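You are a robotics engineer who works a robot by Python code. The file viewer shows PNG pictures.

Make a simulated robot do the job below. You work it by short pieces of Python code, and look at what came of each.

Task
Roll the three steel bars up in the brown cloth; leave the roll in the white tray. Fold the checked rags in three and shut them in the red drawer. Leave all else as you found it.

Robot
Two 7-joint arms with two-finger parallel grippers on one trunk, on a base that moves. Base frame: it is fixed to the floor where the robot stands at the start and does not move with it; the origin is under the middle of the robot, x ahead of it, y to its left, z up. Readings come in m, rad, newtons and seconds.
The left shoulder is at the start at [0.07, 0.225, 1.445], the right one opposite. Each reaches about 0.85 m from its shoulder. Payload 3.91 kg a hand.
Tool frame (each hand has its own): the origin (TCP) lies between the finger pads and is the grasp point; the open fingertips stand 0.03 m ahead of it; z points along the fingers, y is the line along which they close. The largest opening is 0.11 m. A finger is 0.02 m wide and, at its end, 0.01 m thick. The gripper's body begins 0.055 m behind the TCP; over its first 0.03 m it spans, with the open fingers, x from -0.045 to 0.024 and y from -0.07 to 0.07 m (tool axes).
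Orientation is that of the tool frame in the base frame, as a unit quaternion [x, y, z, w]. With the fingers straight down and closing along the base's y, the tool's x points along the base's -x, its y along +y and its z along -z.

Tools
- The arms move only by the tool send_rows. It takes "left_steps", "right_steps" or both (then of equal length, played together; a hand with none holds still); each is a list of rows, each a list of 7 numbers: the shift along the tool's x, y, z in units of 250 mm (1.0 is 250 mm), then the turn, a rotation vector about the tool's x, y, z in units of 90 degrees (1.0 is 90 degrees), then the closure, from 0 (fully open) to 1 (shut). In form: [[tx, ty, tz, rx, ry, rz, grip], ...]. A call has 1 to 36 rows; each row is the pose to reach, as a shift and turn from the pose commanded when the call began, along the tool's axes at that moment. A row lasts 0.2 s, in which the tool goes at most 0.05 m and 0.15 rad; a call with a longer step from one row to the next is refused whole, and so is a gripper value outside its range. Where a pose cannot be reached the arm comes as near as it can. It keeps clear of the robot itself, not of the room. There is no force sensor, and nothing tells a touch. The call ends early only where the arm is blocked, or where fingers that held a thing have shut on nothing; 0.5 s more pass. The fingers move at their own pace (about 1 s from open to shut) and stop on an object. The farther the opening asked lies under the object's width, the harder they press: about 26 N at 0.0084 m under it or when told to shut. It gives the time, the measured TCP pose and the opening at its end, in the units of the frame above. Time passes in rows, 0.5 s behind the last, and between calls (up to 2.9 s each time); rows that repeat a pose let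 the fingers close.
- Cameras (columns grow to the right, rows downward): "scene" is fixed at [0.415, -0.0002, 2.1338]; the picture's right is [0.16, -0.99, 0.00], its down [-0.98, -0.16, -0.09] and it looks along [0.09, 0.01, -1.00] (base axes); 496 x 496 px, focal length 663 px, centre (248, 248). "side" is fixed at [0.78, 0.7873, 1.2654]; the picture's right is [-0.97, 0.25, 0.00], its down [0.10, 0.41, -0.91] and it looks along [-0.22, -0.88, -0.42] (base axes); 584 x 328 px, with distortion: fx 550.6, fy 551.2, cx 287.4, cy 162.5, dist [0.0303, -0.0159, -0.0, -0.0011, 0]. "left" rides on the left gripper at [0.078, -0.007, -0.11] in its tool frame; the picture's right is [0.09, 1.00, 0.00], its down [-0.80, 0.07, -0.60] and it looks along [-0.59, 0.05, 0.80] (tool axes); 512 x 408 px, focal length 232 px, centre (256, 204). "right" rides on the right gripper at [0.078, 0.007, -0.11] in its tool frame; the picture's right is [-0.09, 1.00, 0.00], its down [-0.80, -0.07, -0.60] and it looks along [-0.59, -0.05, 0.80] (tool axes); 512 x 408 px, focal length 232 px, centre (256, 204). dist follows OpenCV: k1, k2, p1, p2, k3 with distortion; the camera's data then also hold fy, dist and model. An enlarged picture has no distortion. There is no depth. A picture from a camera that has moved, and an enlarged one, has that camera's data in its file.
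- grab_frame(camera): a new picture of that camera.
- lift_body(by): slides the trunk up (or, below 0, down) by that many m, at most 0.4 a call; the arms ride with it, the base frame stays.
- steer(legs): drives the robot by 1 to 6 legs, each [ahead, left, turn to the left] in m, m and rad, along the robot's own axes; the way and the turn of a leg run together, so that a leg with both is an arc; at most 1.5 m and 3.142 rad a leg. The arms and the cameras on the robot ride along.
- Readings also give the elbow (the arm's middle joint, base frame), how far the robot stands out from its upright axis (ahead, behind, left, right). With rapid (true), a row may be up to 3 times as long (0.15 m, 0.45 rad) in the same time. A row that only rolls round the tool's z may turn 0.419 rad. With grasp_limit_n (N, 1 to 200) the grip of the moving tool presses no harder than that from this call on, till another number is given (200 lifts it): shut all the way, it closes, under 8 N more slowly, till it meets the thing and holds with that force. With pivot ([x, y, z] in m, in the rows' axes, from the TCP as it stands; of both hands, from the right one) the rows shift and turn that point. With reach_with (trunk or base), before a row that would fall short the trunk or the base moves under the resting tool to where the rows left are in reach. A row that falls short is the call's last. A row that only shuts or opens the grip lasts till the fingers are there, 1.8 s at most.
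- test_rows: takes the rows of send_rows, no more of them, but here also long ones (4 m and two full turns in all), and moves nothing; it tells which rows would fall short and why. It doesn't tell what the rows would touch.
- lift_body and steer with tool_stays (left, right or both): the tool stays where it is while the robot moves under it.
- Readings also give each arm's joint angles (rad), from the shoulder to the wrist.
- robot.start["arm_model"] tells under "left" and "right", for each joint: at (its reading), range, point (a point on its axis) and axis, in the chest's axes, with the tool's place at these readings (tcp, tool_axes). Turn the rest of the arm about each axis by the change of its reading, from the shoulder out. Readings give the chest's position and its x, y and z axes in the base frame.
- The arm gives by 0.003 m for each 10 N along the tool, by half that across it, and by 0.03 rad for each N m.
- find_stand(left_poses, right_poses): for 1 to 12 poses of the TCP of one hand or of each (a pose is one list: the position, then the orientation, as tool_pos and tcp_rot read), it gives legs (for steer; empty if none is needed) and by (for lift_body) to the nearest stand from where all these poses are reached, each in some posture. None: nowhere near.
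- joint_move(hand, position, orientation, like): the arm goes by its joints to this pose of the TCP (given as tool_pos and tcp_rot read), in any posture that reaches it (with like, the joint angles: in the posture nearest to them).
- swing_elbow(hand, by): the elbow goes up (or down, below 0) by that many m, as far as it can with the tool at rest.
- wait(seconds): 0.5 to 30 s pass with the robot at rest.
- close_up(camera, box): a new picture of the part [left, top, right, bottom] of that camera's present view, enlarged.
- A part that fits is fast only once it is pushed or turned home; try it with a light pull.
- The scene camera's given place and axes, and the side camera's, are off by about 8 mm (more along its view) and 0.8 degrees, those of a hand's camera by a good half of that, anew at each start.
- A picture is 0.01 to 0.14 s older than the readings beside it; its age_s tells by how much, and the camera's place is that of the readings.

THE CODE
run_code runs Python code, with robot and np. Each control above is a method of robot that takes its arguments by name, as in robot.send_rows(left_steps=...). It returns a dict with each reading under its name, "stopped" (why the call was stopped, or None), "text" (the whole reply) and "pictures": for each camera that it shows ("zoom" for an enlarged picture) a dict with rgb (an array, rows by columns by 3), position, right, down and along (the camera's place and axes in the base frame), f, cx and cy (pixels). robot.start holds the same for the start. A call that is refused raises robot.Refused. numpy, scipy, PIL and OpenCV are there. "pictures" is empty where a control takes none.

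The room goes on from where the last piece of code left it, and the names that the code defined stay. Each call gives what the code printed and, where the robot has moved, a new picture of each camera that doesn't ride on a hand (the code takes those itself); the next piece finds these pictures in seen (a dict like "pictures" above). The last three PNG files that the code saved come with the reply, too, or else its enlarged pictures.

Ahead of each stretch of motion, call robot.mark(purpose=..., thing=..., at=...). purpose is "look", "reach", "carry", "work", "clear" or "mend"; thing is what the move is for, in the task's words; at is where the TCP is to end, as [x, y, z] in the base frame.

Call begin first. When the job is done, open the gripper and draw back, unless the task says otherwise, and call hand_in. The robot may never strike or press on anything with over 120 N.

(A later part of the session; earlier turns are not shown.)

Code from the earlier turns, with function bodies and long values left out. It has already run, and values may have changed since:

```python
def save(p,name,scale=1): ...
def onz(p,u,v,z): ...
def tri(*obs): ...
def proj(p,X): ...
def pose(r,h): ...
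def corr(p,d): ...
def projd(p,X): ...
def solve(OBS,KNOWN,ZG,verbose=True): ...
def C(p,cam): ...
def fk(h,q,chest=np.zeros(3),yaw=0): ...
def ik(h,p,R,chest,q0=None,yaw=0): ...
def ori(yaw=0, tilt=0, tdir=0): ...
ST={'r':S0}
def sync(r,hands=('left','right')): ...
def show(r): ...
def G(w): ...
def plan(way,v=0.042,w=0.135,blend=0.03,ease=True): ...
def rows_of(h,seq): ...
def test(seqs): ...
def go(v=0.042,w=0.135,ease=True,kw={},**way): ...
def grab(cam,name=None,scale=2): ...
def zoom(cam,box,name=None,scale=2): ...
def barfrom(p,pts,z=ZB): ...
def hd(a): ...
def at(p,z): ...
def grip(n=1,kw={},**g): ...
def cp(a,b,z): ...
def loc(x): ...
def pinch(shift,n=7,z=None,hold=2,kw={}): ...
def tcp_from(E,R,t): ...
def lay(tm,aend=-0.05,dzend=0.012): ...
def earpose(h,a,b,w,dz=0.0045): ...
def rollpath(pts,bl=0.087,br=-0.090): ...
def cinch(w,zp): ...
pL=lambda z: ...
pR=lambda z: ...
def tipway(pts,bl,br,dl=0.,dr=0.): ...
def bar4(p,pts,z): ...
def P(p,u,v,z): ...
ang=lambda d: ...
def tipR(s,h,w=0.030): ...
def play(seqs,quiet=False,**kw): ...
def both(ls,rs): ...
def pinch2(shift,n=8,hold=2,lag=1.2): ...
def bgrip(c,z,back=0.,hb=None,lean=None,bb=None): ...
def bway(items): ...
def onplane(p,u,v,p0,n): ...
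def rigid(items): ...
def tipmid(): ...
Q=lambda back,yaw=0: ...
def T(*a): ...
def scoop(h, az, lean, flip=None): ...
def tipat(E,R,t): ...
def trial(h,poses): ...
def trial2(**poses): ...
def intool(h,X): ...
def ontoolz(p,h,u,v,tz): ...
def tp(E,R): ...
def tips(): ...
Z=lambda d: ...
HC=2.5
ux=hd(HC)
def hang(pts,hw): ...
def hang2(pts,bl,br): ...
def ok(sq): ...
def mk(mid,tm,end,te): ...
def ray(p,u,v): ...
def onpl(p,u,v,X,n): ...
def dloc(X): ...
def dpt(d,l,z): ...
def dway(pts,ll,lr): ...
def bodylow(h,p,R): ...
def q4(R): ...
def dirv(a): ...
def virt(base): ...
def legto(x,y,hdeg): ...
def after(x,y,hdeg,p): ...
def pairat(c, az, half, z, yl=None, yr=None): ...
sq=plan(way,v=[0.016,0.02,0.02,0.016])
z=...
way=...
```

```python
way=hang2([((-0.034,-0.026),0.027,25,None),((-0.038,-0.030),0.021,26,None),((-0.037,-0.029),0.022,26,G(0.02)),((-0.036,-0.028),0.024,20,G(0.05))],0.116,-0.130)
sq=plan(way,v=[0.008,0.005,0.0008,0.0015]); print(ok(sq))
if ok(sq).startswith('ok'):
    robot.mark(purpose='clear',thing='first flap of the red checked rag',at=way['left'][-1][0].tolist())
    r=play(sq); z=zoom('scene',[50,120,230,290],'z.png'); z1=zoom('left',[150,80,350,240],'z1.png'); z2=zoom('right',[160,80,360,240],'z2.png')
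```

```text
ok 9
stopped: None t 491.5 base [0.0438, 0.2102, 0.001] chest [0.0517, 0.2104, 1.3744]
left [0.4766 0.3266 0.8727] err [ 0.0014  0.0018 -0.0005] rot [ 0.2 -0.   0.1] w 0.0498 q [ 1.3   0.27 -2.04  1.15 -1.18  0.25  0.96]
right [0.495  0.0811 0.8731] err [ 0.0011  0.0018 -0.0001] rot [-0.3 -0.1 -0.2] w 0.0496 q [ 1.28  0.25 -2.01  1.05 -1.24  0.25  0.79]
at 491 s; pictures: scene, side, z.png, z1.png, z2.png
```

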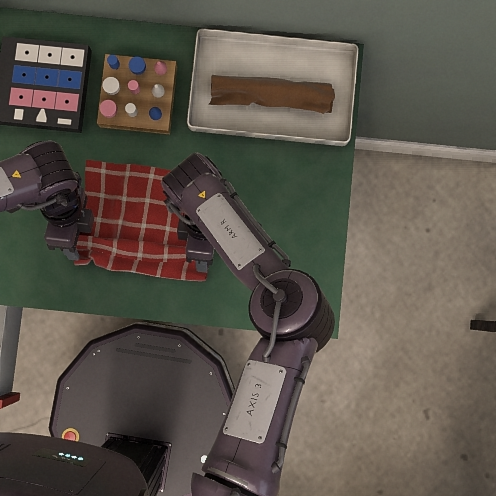

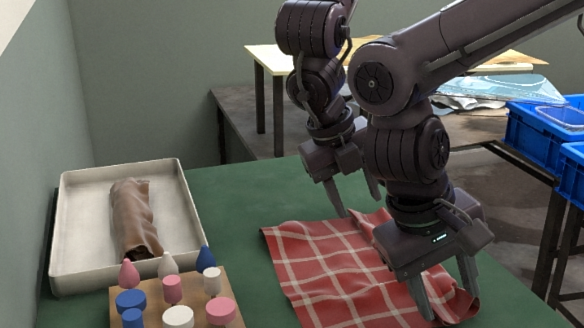

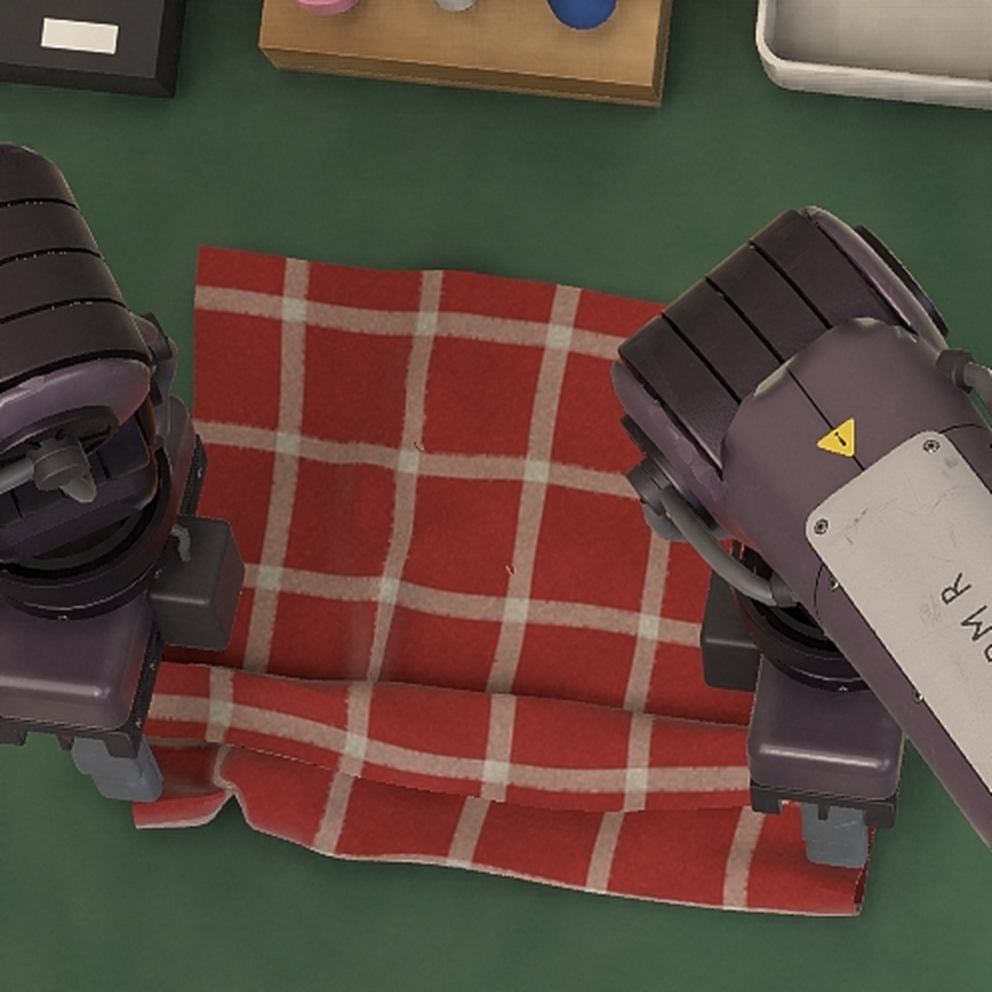

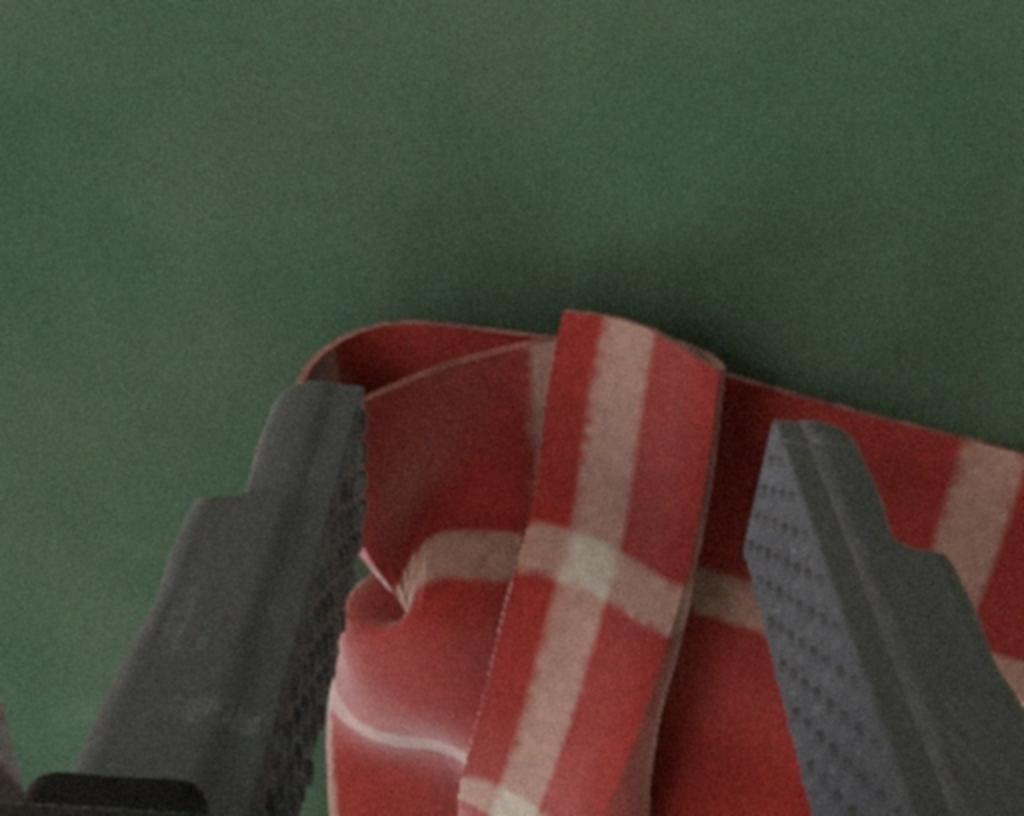

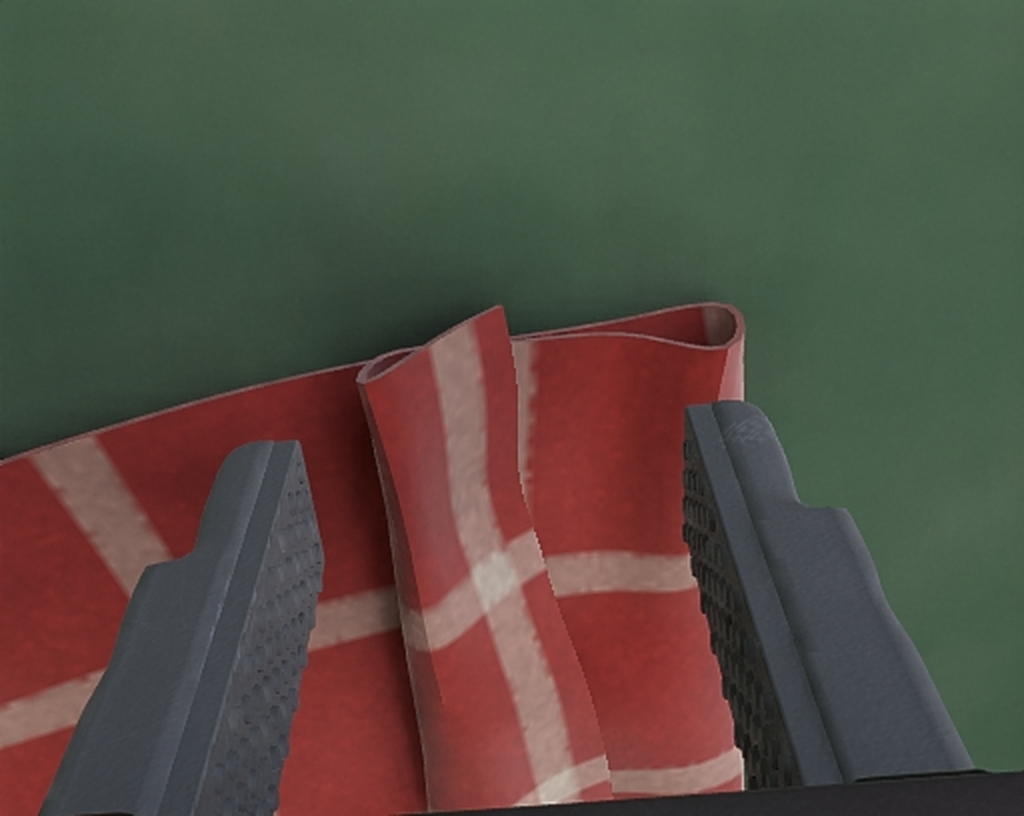

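```python
zl=z1; zr=z2
z3=zoom('side',[400,275,490,328],'z3.png'); z4=zoom('side',[325,190,415,250],'z4.png')
```

```text
at 491 s; pictures: z3.png, z4.png
```

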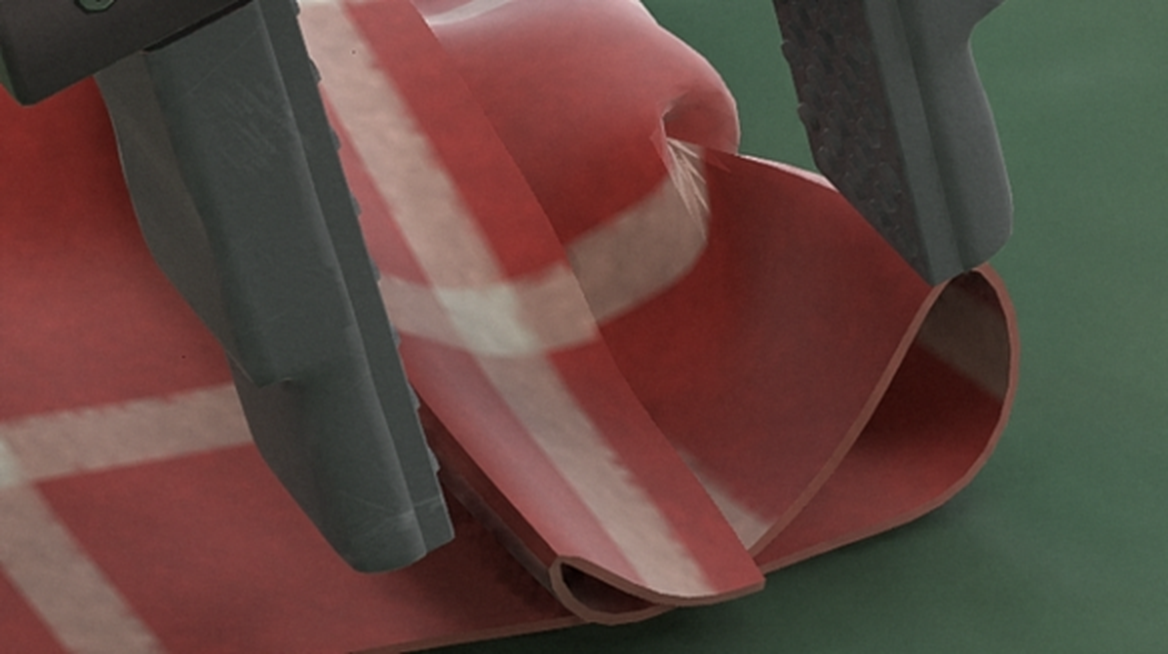

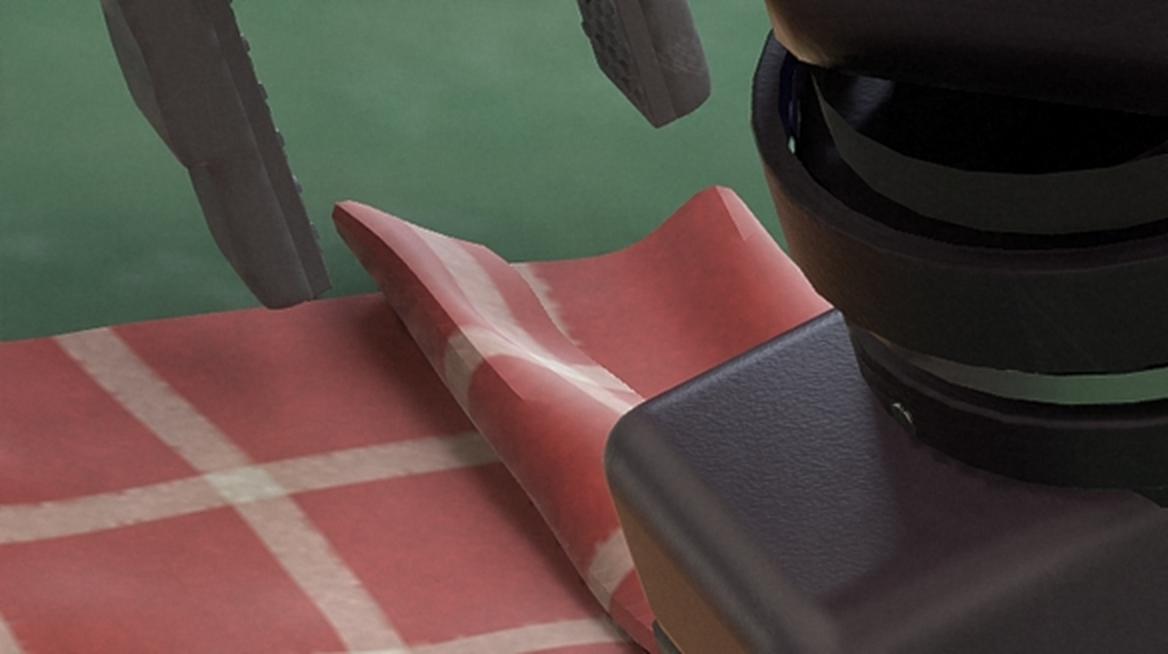

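```python
for n,a,b_ in (('Lcorner',(z3,763,580),(zl,567,311)),('Lapex',(z3,557,560),(zl,723,368)),('Lstripe edge',(z3,585,305),(zl,524,548)),('Rcorner',(z4,485,246),(zr,500,305)),('Rapex',(z4,340,205),(zr,362,378)),('Rcrease',(z4,720,187),(zr,722,347)),('ref: R base stripe at edge',(z4,80,332),(zr,65,445))):
    X,res=T(a,b_); print(n,loc(X).round(4),res)
for h in ('left','right'):
    p,R=pose(ST['r'],h); print(h,[loc(p+R.apply([0.01,s*0.025,0.03])).round(4) for s in (1,-1)])
print('L tips tri',loc(T((z3,452,538),(zl,775,421))[0]),loc(T((z3,932,285),(zl,363,386))[0]))
```

```text
Lcorner [-0.0415  0.1298  0.825 ] [0.0012, 0.0012]
Lapex [-0.0181  0.1303  0.8332] [0.0011, 0.0011]
Lstripe edge [-0.0436  0.0937  0.829 ] [0.0008, 0.0008]
Rcorner [-0.0372 -0.1443  0.8227] [0.0008, 0.0008]
Rapex [-0.0135 -0.1433  0.8339] [0.0007, 0.0007]
Rcrease [-0.0685 -0.134   0.8326] [0.0001, 0.0001]
ref: R base stripe at edge [ 0.0269 -0.139   0.8219] [0.0016, 0.0016]
left [array([-0.011 ,  0.1279,  0.836 ]), array([-0.058 ,  0.1278,  0.8531])]
right [array([-0.0504, -0.1383,  0.8535]), array([-0.0034, -0.1386,  0.8364])]
L tips tri [-0.0104  0.1248  0.8331] [-0.0574  0.1267  0.8537]
at 491 s; pictures: none, as the robot has not moved
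```

```python
for u,v in ((567,311),(548,420),(524,548),(490,670)): print('L',loc(P(zl,u,v,0.826)).round(4),loc(P(zl,u,v,0.829)).round(4))
for u,v in ((500,305),(516,400),(535,530),(575,650)): print('R',loc(P(zr,u,v,0.825)).round(4),loc(P(zr,u,v,0.828)).round(4))
def nearway(pts,bl,br,w):
    # pts give the near finger's inner tip edge
    way={'left':[],'right':[]}
    for a,zz,ti in pts:
        al,ar=(a if hasattr(a,'__len__') else (a,a)); zl_,zr_=(zz if hasattr(zz,'__len__') else (zz,zz))
        for h,s,aa,b,z_ in (('left',1,al,bl,zl_),('right',-1,ar,br,zr_)):
            R=ori(-90*s+HC,ti,HC); way[h].append((tcp_from(cp(aa,b,z_),R,[0,-s*w/2,0.03]),R,G(w)))
    return way
w_=nearway([(-0.045,0.824,-6)],0.116,-0.13,0.05)
for h in w_: p,R,_=w_[h][0]; print(h,[loc(p+R.apply([0,s*0.025,0.03])).round(4) for s in (1,-1)])
```

```text
L [-0.0421  0.131   0.826 ] [-0.0412  0.1322  0.829 ]
L [-0.0432  0.1146  0.826 ] [-0.0423  0.1161  0.829 ]
L [-0.0449  0.0924  0.826 ] [-0.044   0.0944  0.829 ]
L [-0.0488  0.0669  0.826 ] [-0.0478  0.0695  0.829 ]
R [-0.0373 -0.145   0.825 ] [-0.0363 -0.1462  0.828 ]
R [-0.0384 -0.13    0.825 ] [-0.0374 -0.1315  0.828 ]
R [-0.0395 -0.1069  0.825 ] [-0.0385 -0.1088  0.828 ]
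R [-0.0449 -0.0806  0.825 ] [-0.0438 -0.083   0.828 ]
left [array([0.0047, 0.116 , 0.8292]), array([-0.045,  0.116,  0.824])]
right [array([-0.045, -0.13 ,  0.824]), array([ 0.0047, -0.13  ,  0.8292])]
at 491 s; pictures: none, as the robot has not moved
```

```python
way=nearway([((-0.052,-0.046),0.845,5),((-0.0478,-0.043),0.834,-8),((-0.0476,-0.0428),(0.8245,0.824),-8),((-0.0474,-0.0426),(0.8245,0.824),-8),((-0.034,-0.029),(0.8268,0.8263),-8)],0.116,-0.130,0.05)
sq=plan(way,v=[0.012,0.008,0.005,0.0001,0.004]); print(ok(sq))
if ok(sq).startswith('ok'):
    robot.mark(purpose='mend',thing='turned-back hem of the red checked rag',at=way['left'][-1][0].tolist())
    r=play(sq); z1=zoom('left',[150,80,350,240],'z1.png'); z2=zoom('right',[160,80,360,240],'z2.png'); z3=zoom('side',[330,190,500,328],'z3.png')
```

```text
ok 13
stopped: None t 494.5 base [0.0438, 0.2102, 0.001] chest [0.051, 0.2102, 1.3754]
left [0.4889 0.3271 0.8596] err [ 0.0014  0.0018 -0.0004] rot [-0.   0.1  0. ] w 0.0498 q [ 1.31  0.44 -2.09  1.54 -0.87 -0.35  1.11]
right [0.5034 0.0817 0.8595] err [0.0001 0.0019 0.    ] rot [ 0.  -0.1 -0.2] w 0.0496 q [ 1.28  0.49 -2.04  1.52 -0.86 -0.34  0.95]
at 494 s; pictures: scene, side, z1.png, z2.png, z3.png
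```

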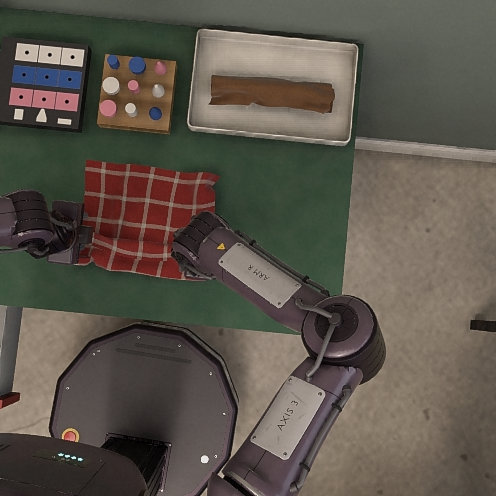

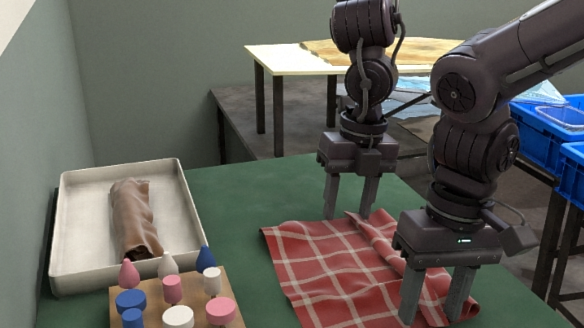

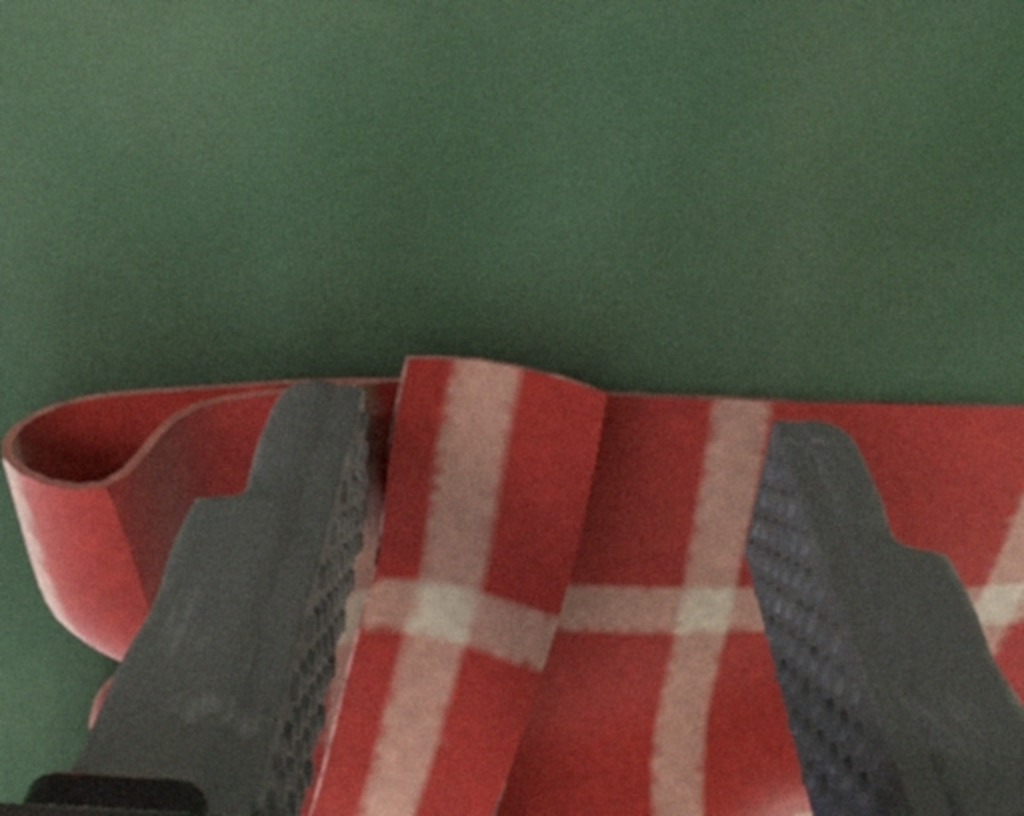

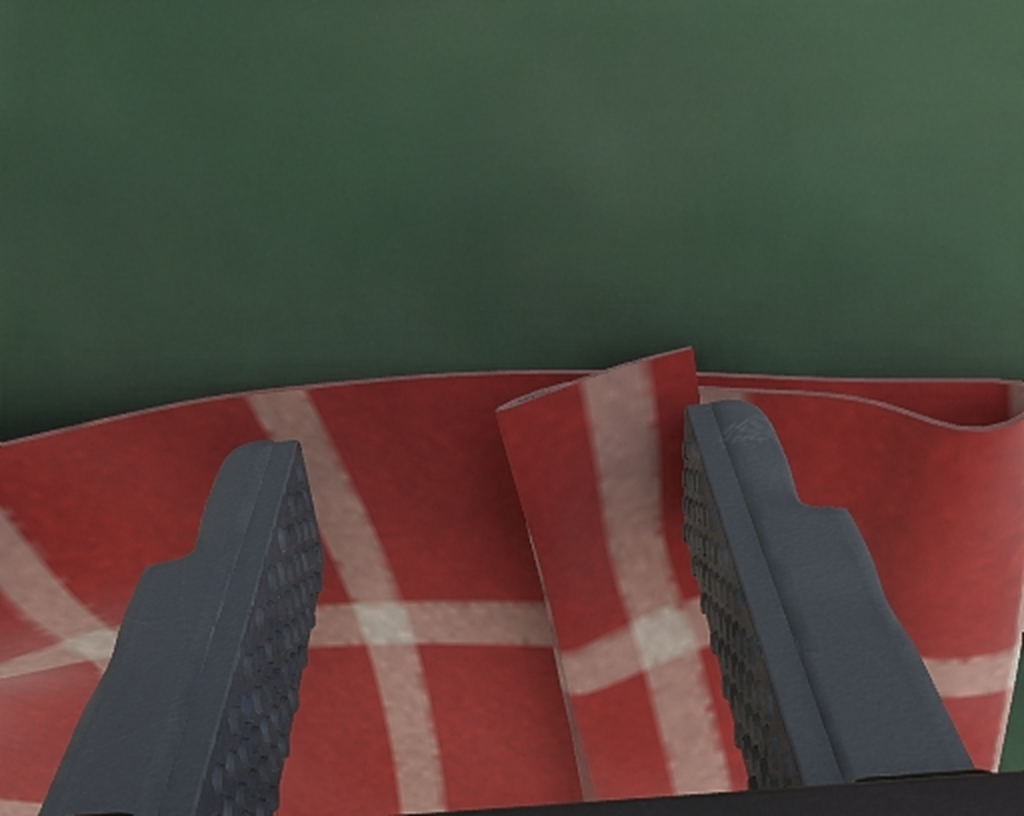

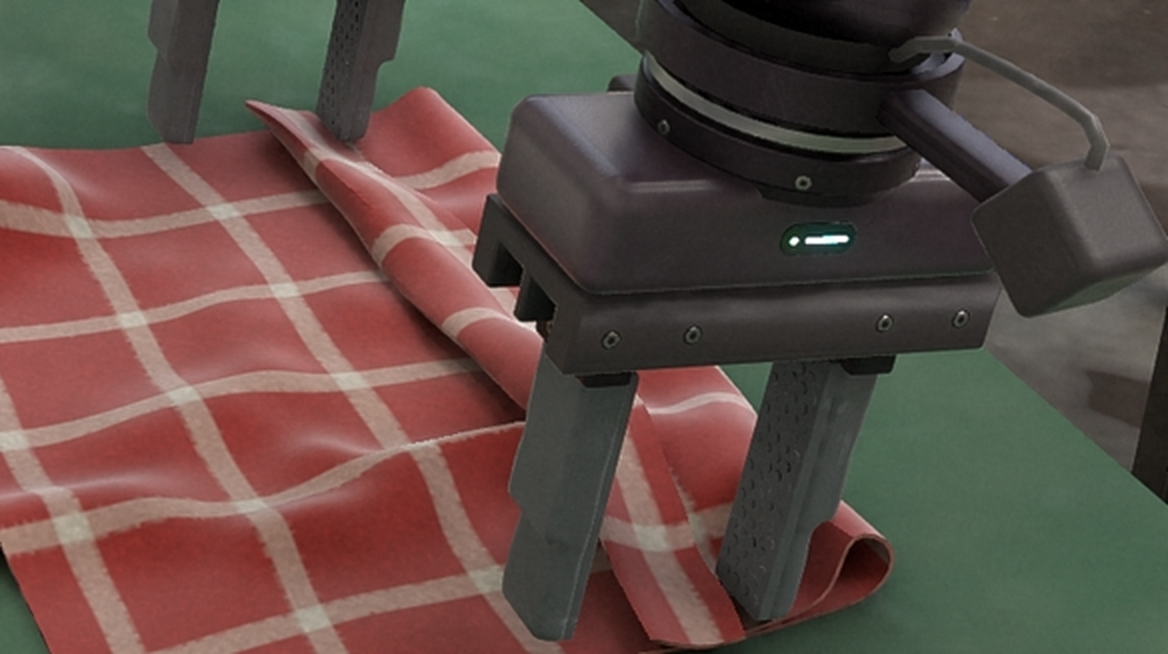

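```python
z3=zoom('side',[415,295,475,328],'z3.png'); z4=zoom('side',[340,200,400,234],'z4.png'); z2=zoom('right',[260,135,330,190],'z2.png')
```

```text
at 494 s; pictures: z3.png, z4.png, z2.png
```

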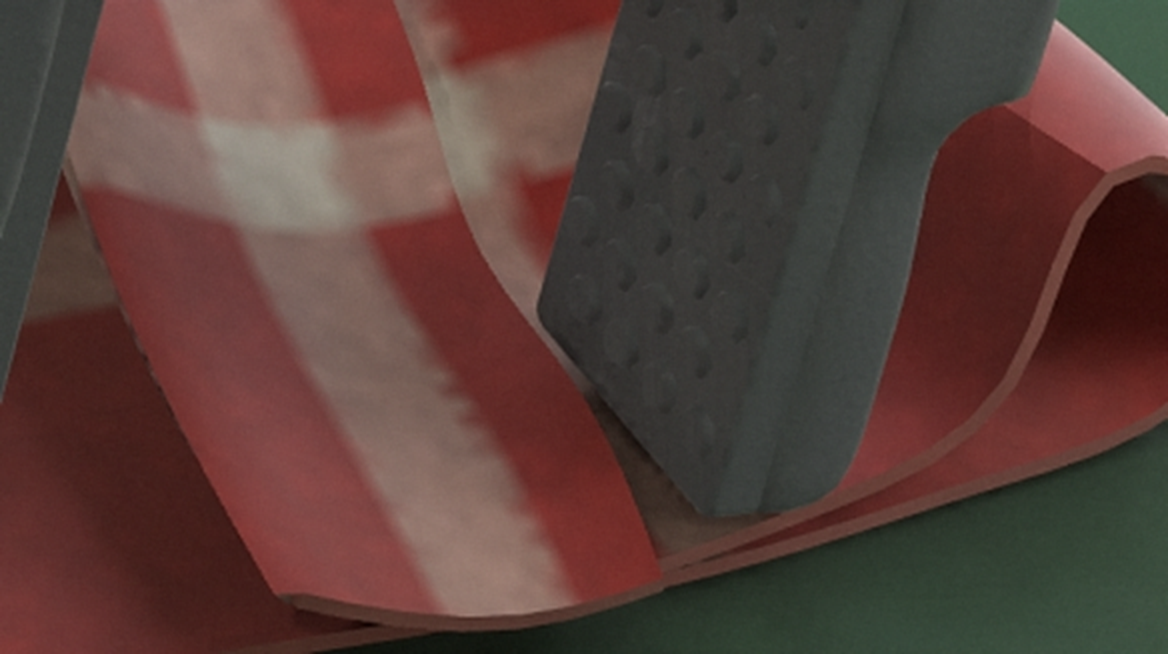

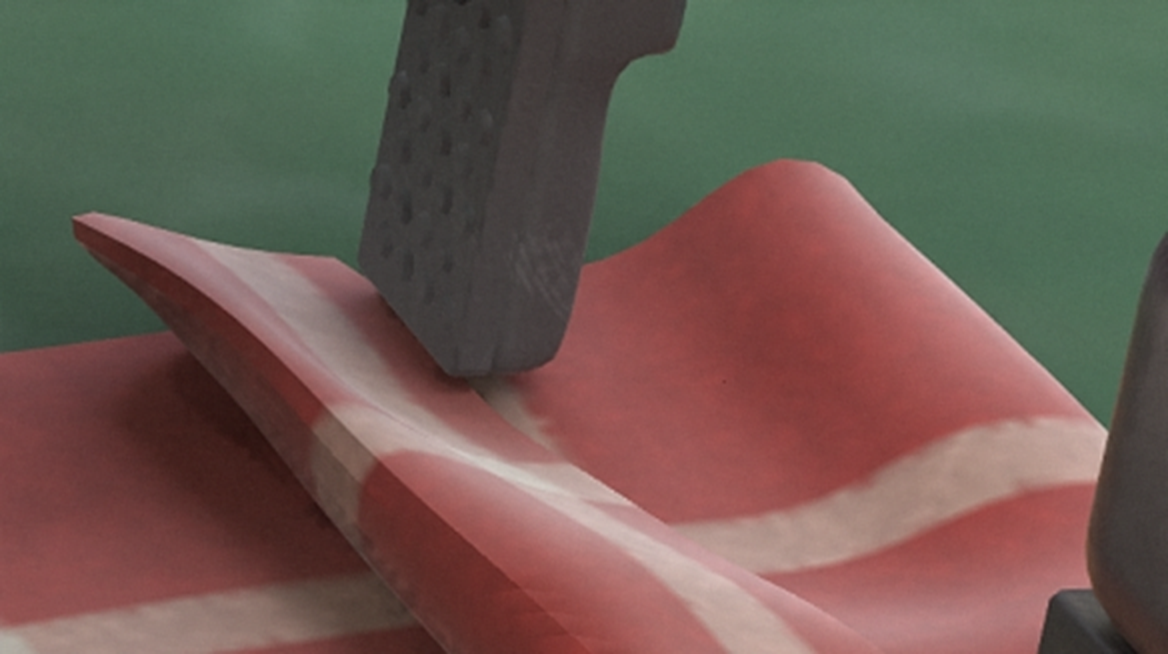

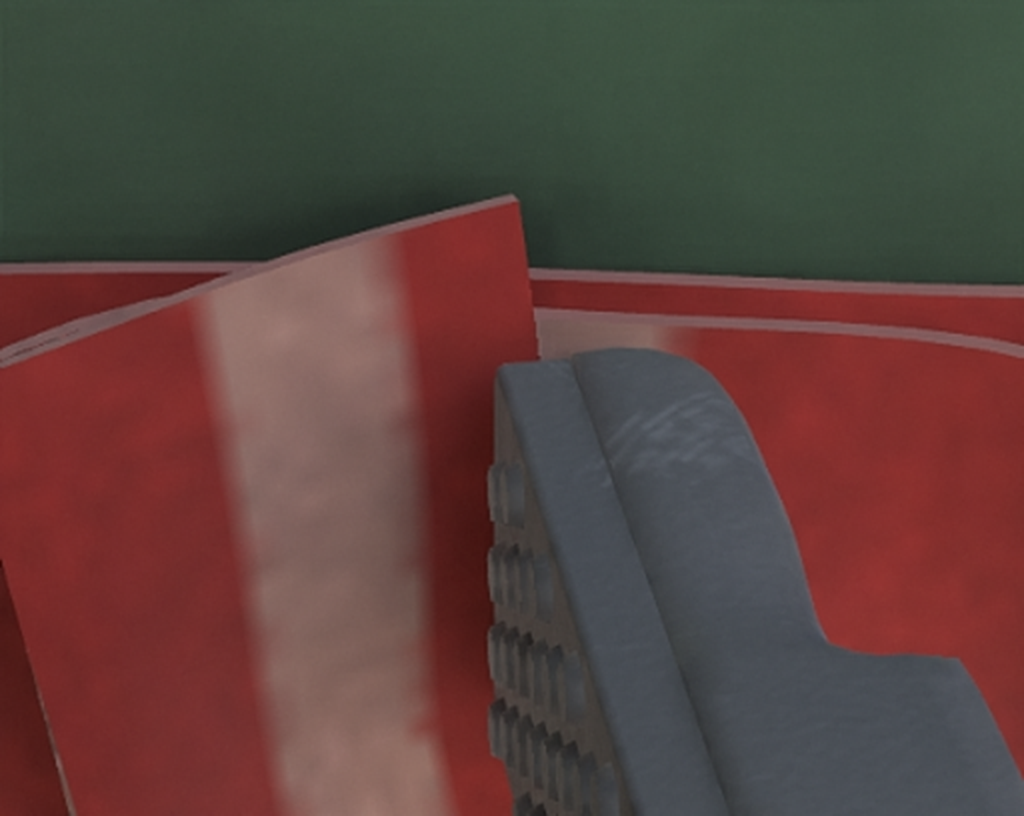

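```python
z2=zoom('right',[160,80,360,240])
for n,a,b_ in (('Lcorner',(z3,662,580),(z1,407,356)),('Lapex',(z3,285,598),(z1,606,392)),('Lapex in',(z3,95,220),(z1,545,668)),('Ledge in',(z3,445,150),(z1,368,600)),('Rcorner',(z4,335,258),(z2,692,347)),('Rapex',(z4,78,218),(z2,498,408)),('Rapex in',(z4,345,450),(z2,565,675))):
    X,res=T(a,b_); print(n,loc(X).round(4),res)
print('L lane',loc(P(z1,590,480,0.83)),loc(P(z1,388,480,0.826)),'R lane',loc(P(z2,520,500,0.832)))
z=zoom('scene',[50,120,230,290],'z.png')
for u,v in ((136,817),(330,843),(600,883)): print(loc(P(z,u,v,0.826)))
```

```text
Lcorner [-0.0275  0.1293  0.8242] [0.0009, 0.0009]
Lapex [-0.003   0.1269  0.8273] [0.0005, 0.0005]
Lapex in [-0.0087  0.0894  0.8292] [0.0036, 0.0036]
Ledge in [-0.0324  0.0955  0.8286] [0.001, 0.001]
Rcorner [-0.03   -0.1439  0.8222] [0.0002, 0.0002]
Rapex [-0.0055 -0.1408  0.8317] [0.0004, 0.0004]
Rapex in [-0.0112 -0.0985  0.833 ] [0.0008, 0.0008]
L lane [-0.0045  0.1164  0.83  ] [-0.0301  0.1138  0.826 ] R lane [-0.0076 -0.1273  0.832 ]
[-0.0709  0.1202  0.826 ]
[-0.0719  0.051   0.826 ]
[-0.0745 -0.0455  0.826 ]
at 494 s; pictures: z.png
```

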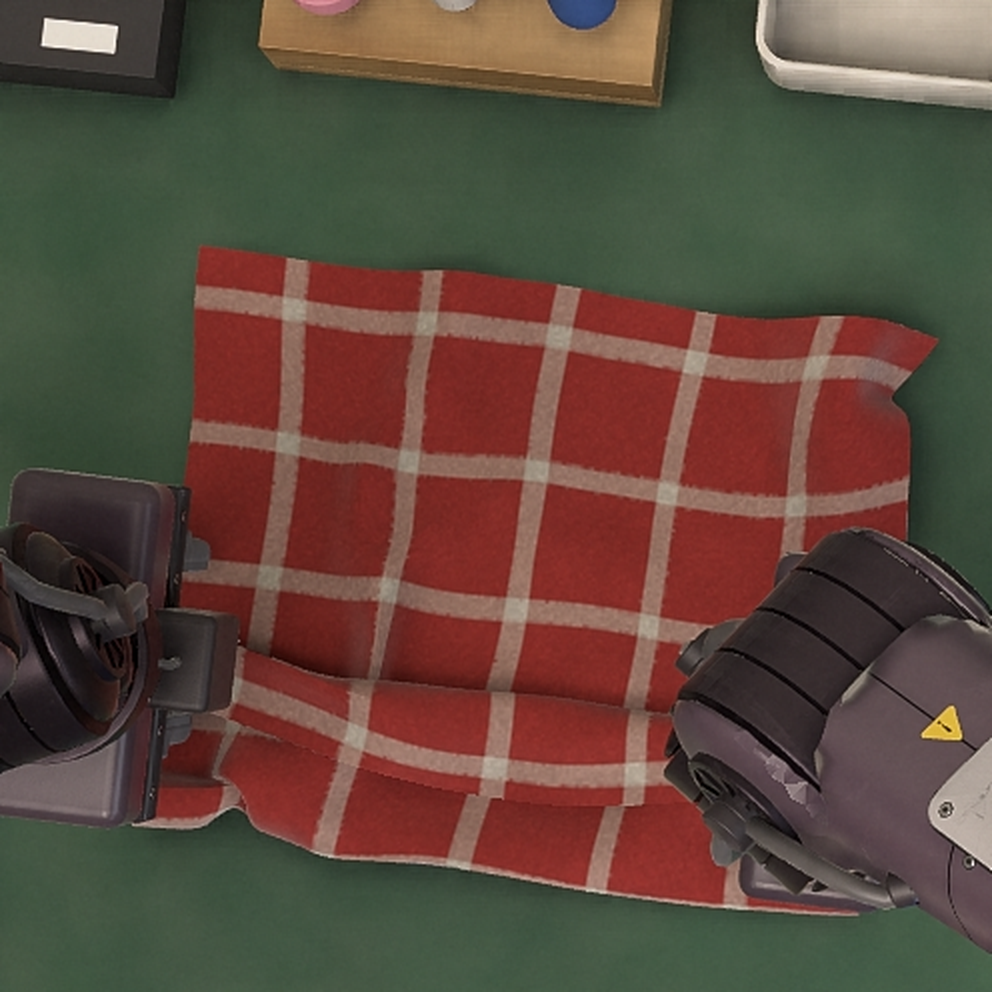

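```python
def farway(pts,bl,br):
    # pts give the far finger's inner tip edge
    way={'left':[],'right':[]}
    for a,zz,ti,w in pts:
        al,ar=(a if hasattr(a,'__len__') else (a,a)); zl_,zr_=(zz if hasattr(zz,'__len__') else (zz,zz))
        for h,s,aa,b,z_ in (('left',1,al,bl,zl_),('right',-1,ar,br,zr_)):
            R=ori(-90*s+HC,ti,HC); way[h].append((tcp_from(cp(aa,b,z_),R,[0,s*w/2,0.03]),R,G(w)))
    return way
way=farway([((0.014,0.018),0.846,-5,0.05),((-0.0135,-0.0145),0.845,6,0.024),((-0.0135,-0.0145),0.843,6,0.024),((-0.0135,-0.0145),0.823,6,0.024)],0.114,-0.131)
sq=plan(way,v=[0.01,0.008,0.001,0.006]); print(ok(sq))
if ok(sq).startswith('ok'):
    robot.mark(purpose='mend',thing='turned-back hem of the red checked rag',at=way['left'][-1][0].tolist())
    r=play(sq); z1=zoom('left',[190,110,330,220],'z1.png'); z2=zoom('right',[190,110,330,220],'z2.png'); z3=zoom('side',[405,285,481,328],'z3.png')
```

```text
ok 11
stopped: None t 498.2 base [0.0438, 0.2102, 0.001] chest [0.0508, 0.2101, 1.3756]
left [0.4797 0.3245 0.8547] err [0.0009 0.0016 0.0006] rot [ 0.2 -0.2 -0.1] w 0.0236 q [ 1.28  0.36 -2.04  1.36 -1.01 -0.07  1.05]
right [0.4888 0.0796 0.8548] err [0.0004 0.0015 0.0007] rot [ 0.  -0.1 -0.2] w 0.0236 q [ 1.27  0.4  -2.02  1.34 -1.02 -0.06  0.92]
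at 498 s; pictures: scene, side, z1.png, z2.png, z3.png
```

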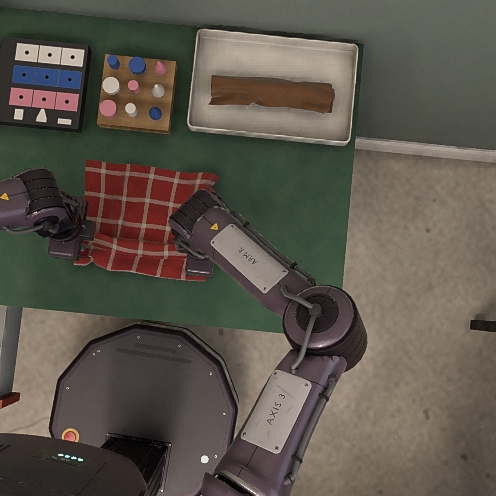

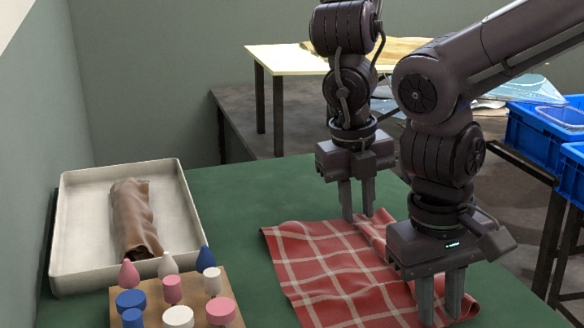

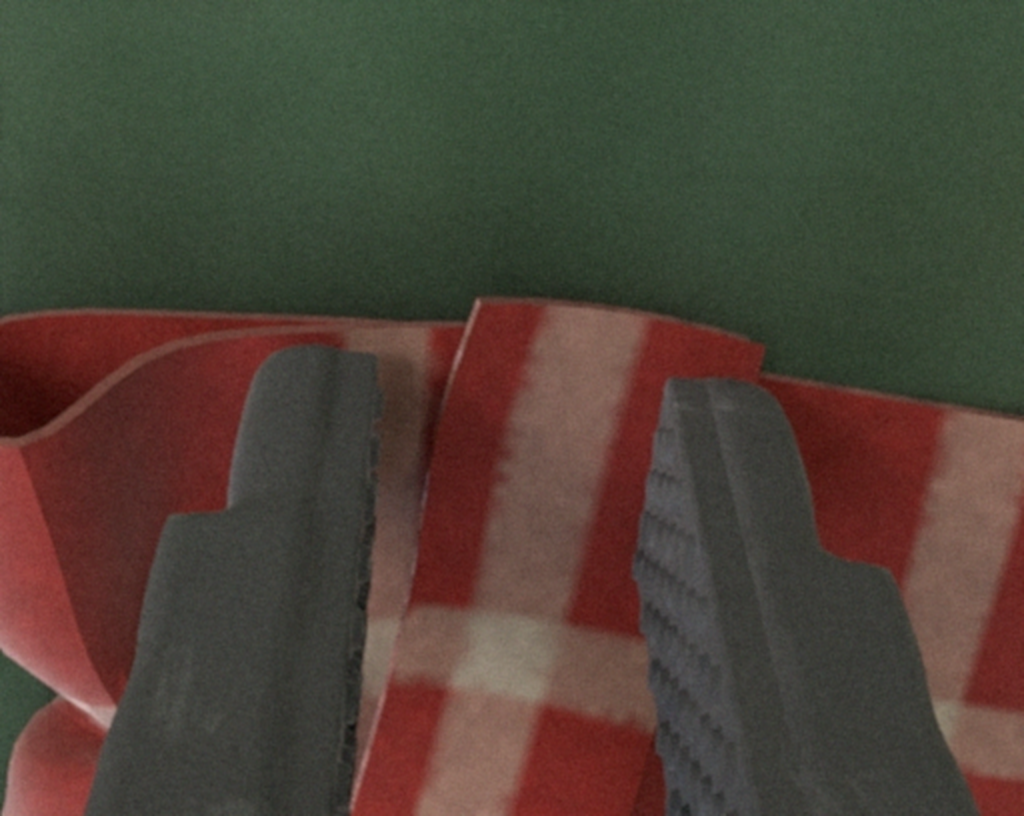

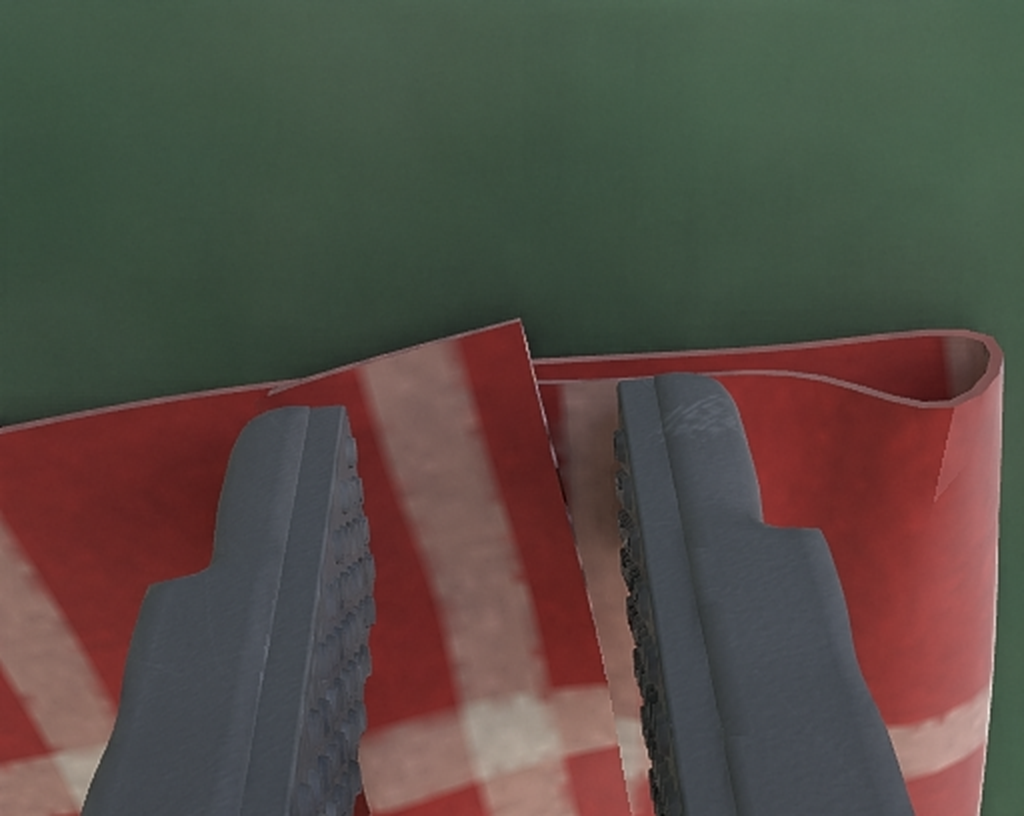

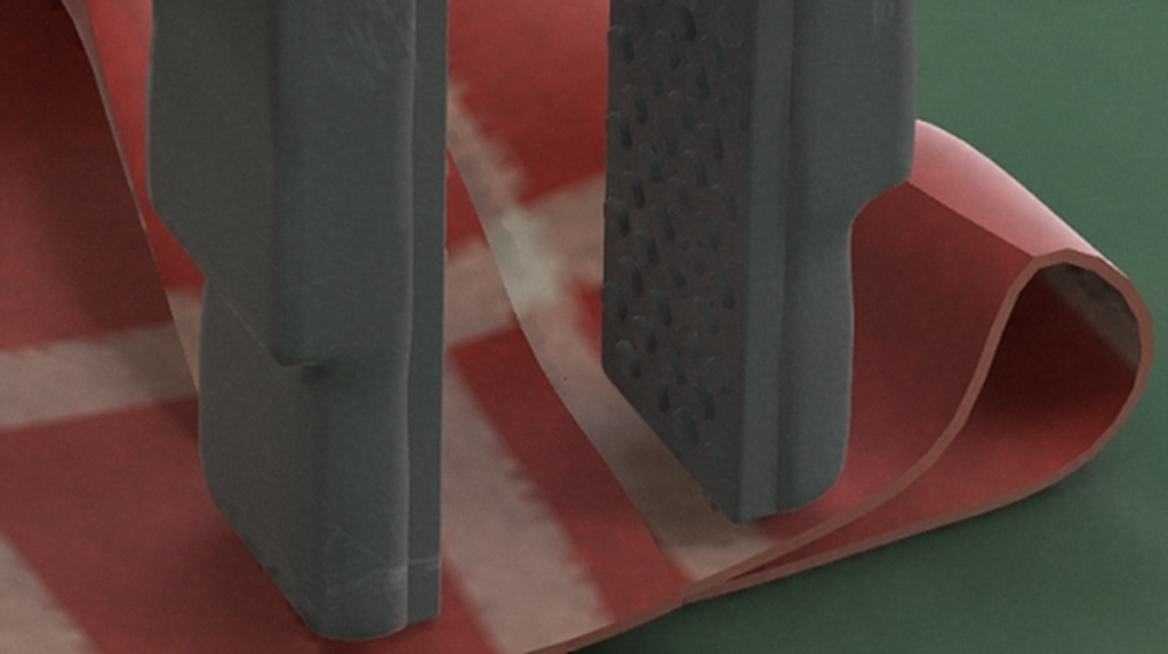

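```python
A0=(-0.0135,-0.0145)
way=farway([(A0,0.8225,2,0.024),(A0,0.822,-1.5,0.024),(A0,0.822,-1.5,0.0205),(A0,0.822,-2,0.017),(A0,0.822,-2.5,0.0135),(A0,0.822,-2.5,0.0135)],0.114,-0.131)
robot.mark(purpose='mend',thing='turned-back hem of the red checked rag',at=way['left'][-1][0].tolist())
r=play(way); z1=zoom('left',[190,110,330,220],'z1.png'); z2=zoom('right',[190,110,330,220],'z2.png'); z3=zoom('side',[405,285,481,328],'z3.png')
```

```text
stopped: None t 499.5 base [0.0437, 0.2102, 0.001] chest [0.0486, 0.21, 1.3757]
left [0.4781 0.3246 0.8532] err [-0.0014  0.0016  0.0015] rot [ 0.2 -0.  -0.2] w 0.0141 q [ 1.28  0.41 -2.06  1.48 -0.92 -0.26  1.09]
right [0.4881 0.0798 0.853 ] err [-0.0011  0.0017  0.0013] rot [ 0.1  0.2 -0.1] w 0.0121 q [ 1.27  0.47 -2.04  1.47 -0.92 -0.24  0.95]
at 500 s; pictures: scene, side, z1.png, z2.png, z3.png
```

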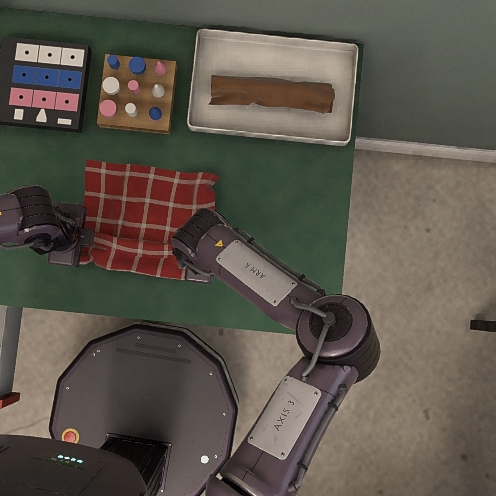

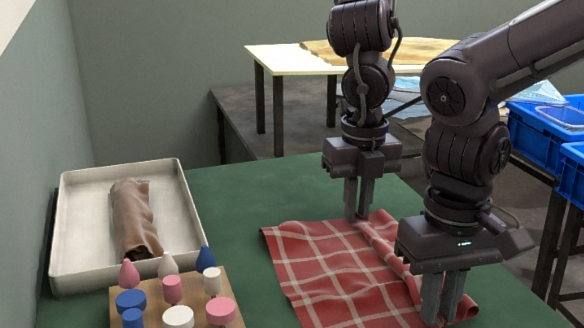

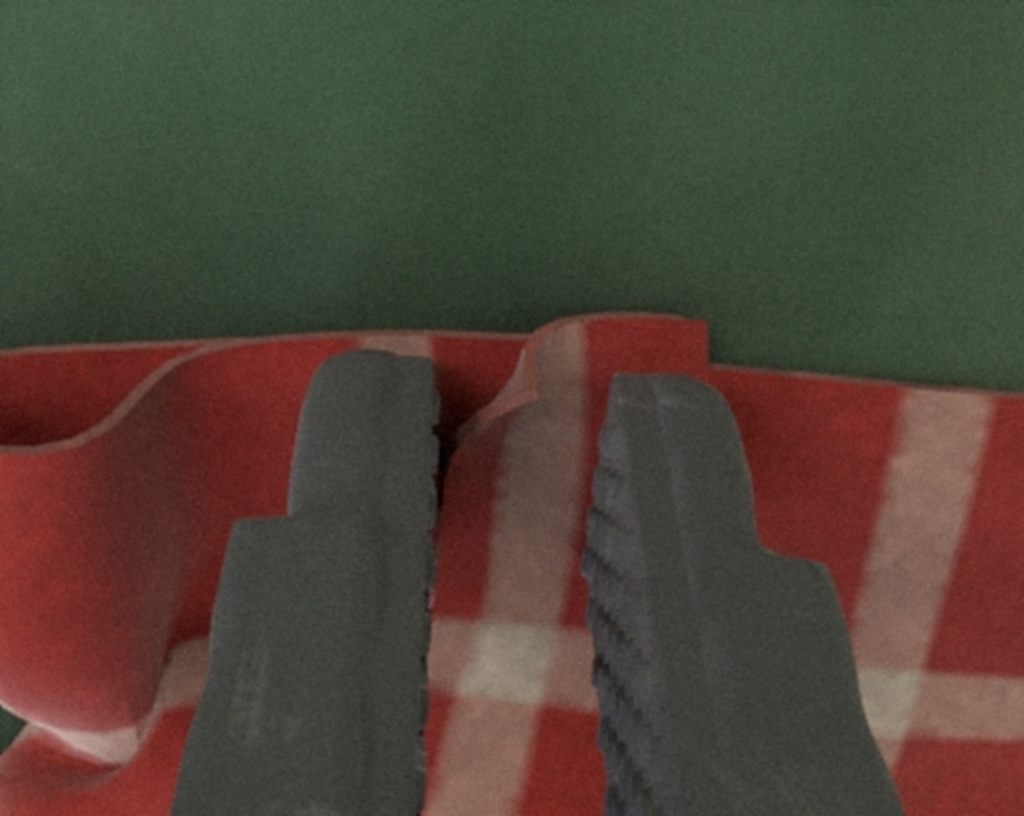

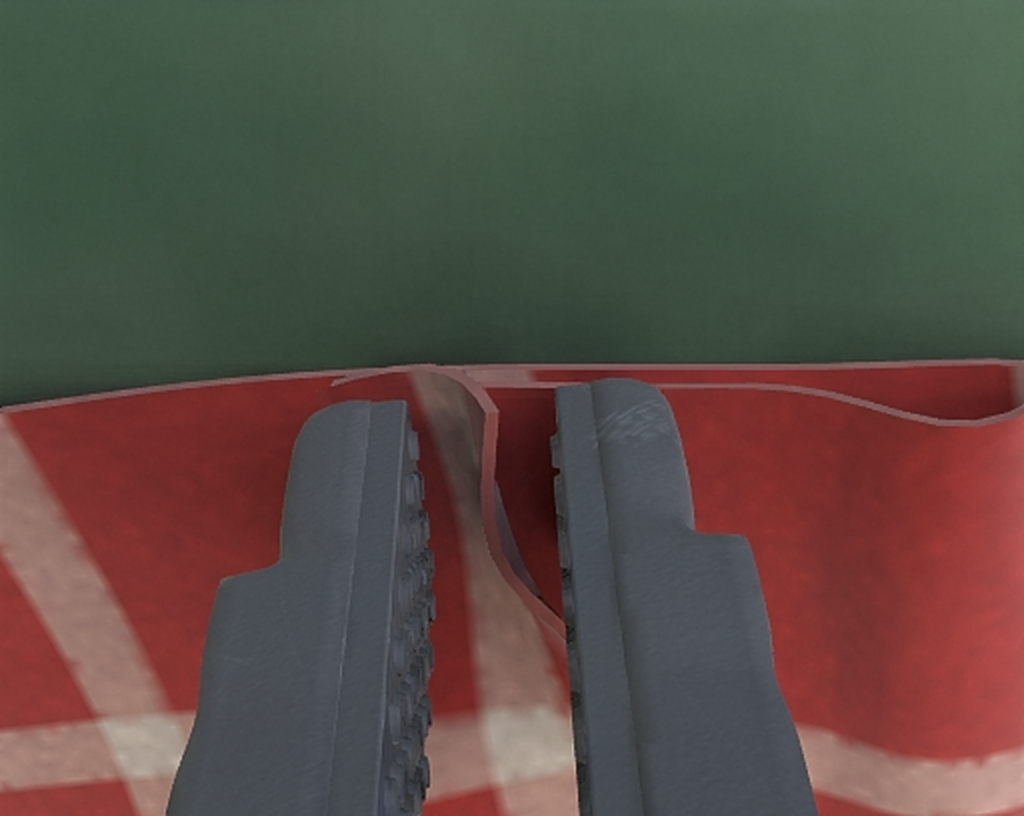

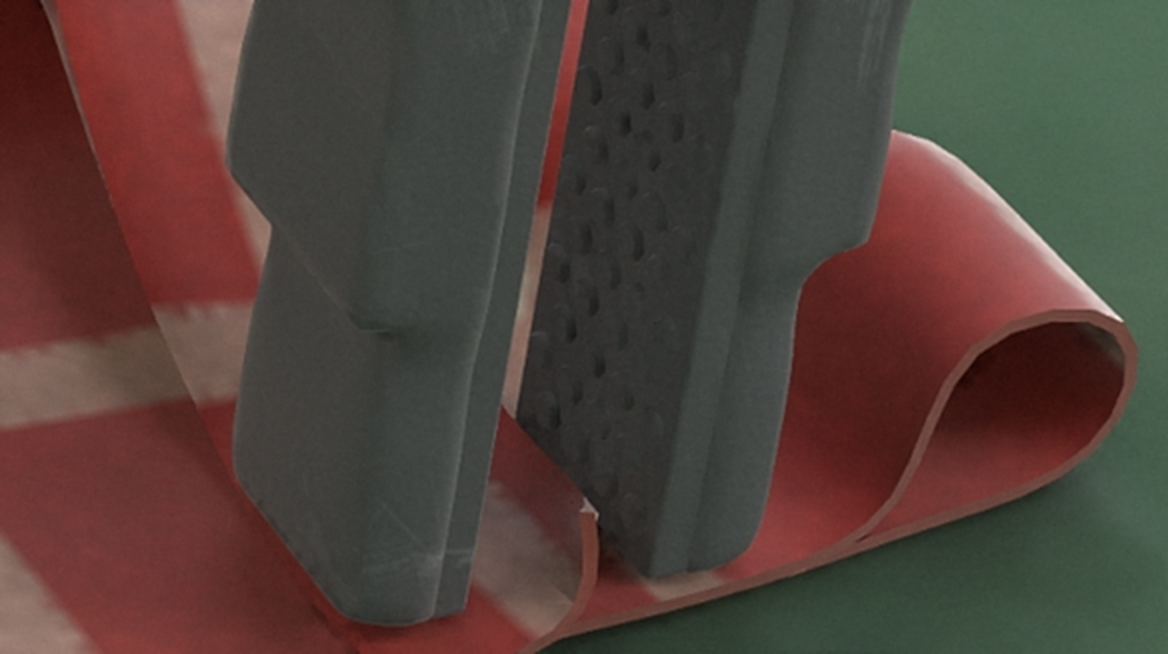

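```python
way=farway([(A0,0.8228,-2.5,0.009),(A0,0.8235,-2.5,0.0045),(A0,0.824,-2.5,0.0),(A0,0.824,-2.5,0.0)],0.114,-0.131)
for h in way: way[h]=[(p-ux*0.002*min(i,2)/2,R,g) for i,(p,R,g) in enumerate(way[h])]
r=play(way); z1=zoom('left',[190,110,330,220],'z1.png'); z2=zoom('right',[190,110,330,220],'z2.png'); z3=zoom('side',[405,285,481,328],'z3.png')
```

```text
stopped: None t 500.7 base [0.0439, 0.2102, 0.001] chest [0.051, 0.2102, 1.3758]
left [0.4856 0.3251 0.8543] err [0.0014 0.0019 0.0003] rot [ 0.2  0.2 -0.2] w 0.0019 q [ 1.29  0.4  -2.07  1.46 -0.92 -0.23  1.09]
right [0.4953 0.0799 0.8543] err [0.0014 0.0016 0.0003] rot [ 0.2  0.2 -0.1] w 0.0019 q [ 1.27  0.46 -2.03  1.45 -0.92 -0.23  0.94]
at 501 s; pictures: scene, side, z1.png, z2.png, z3.png
```

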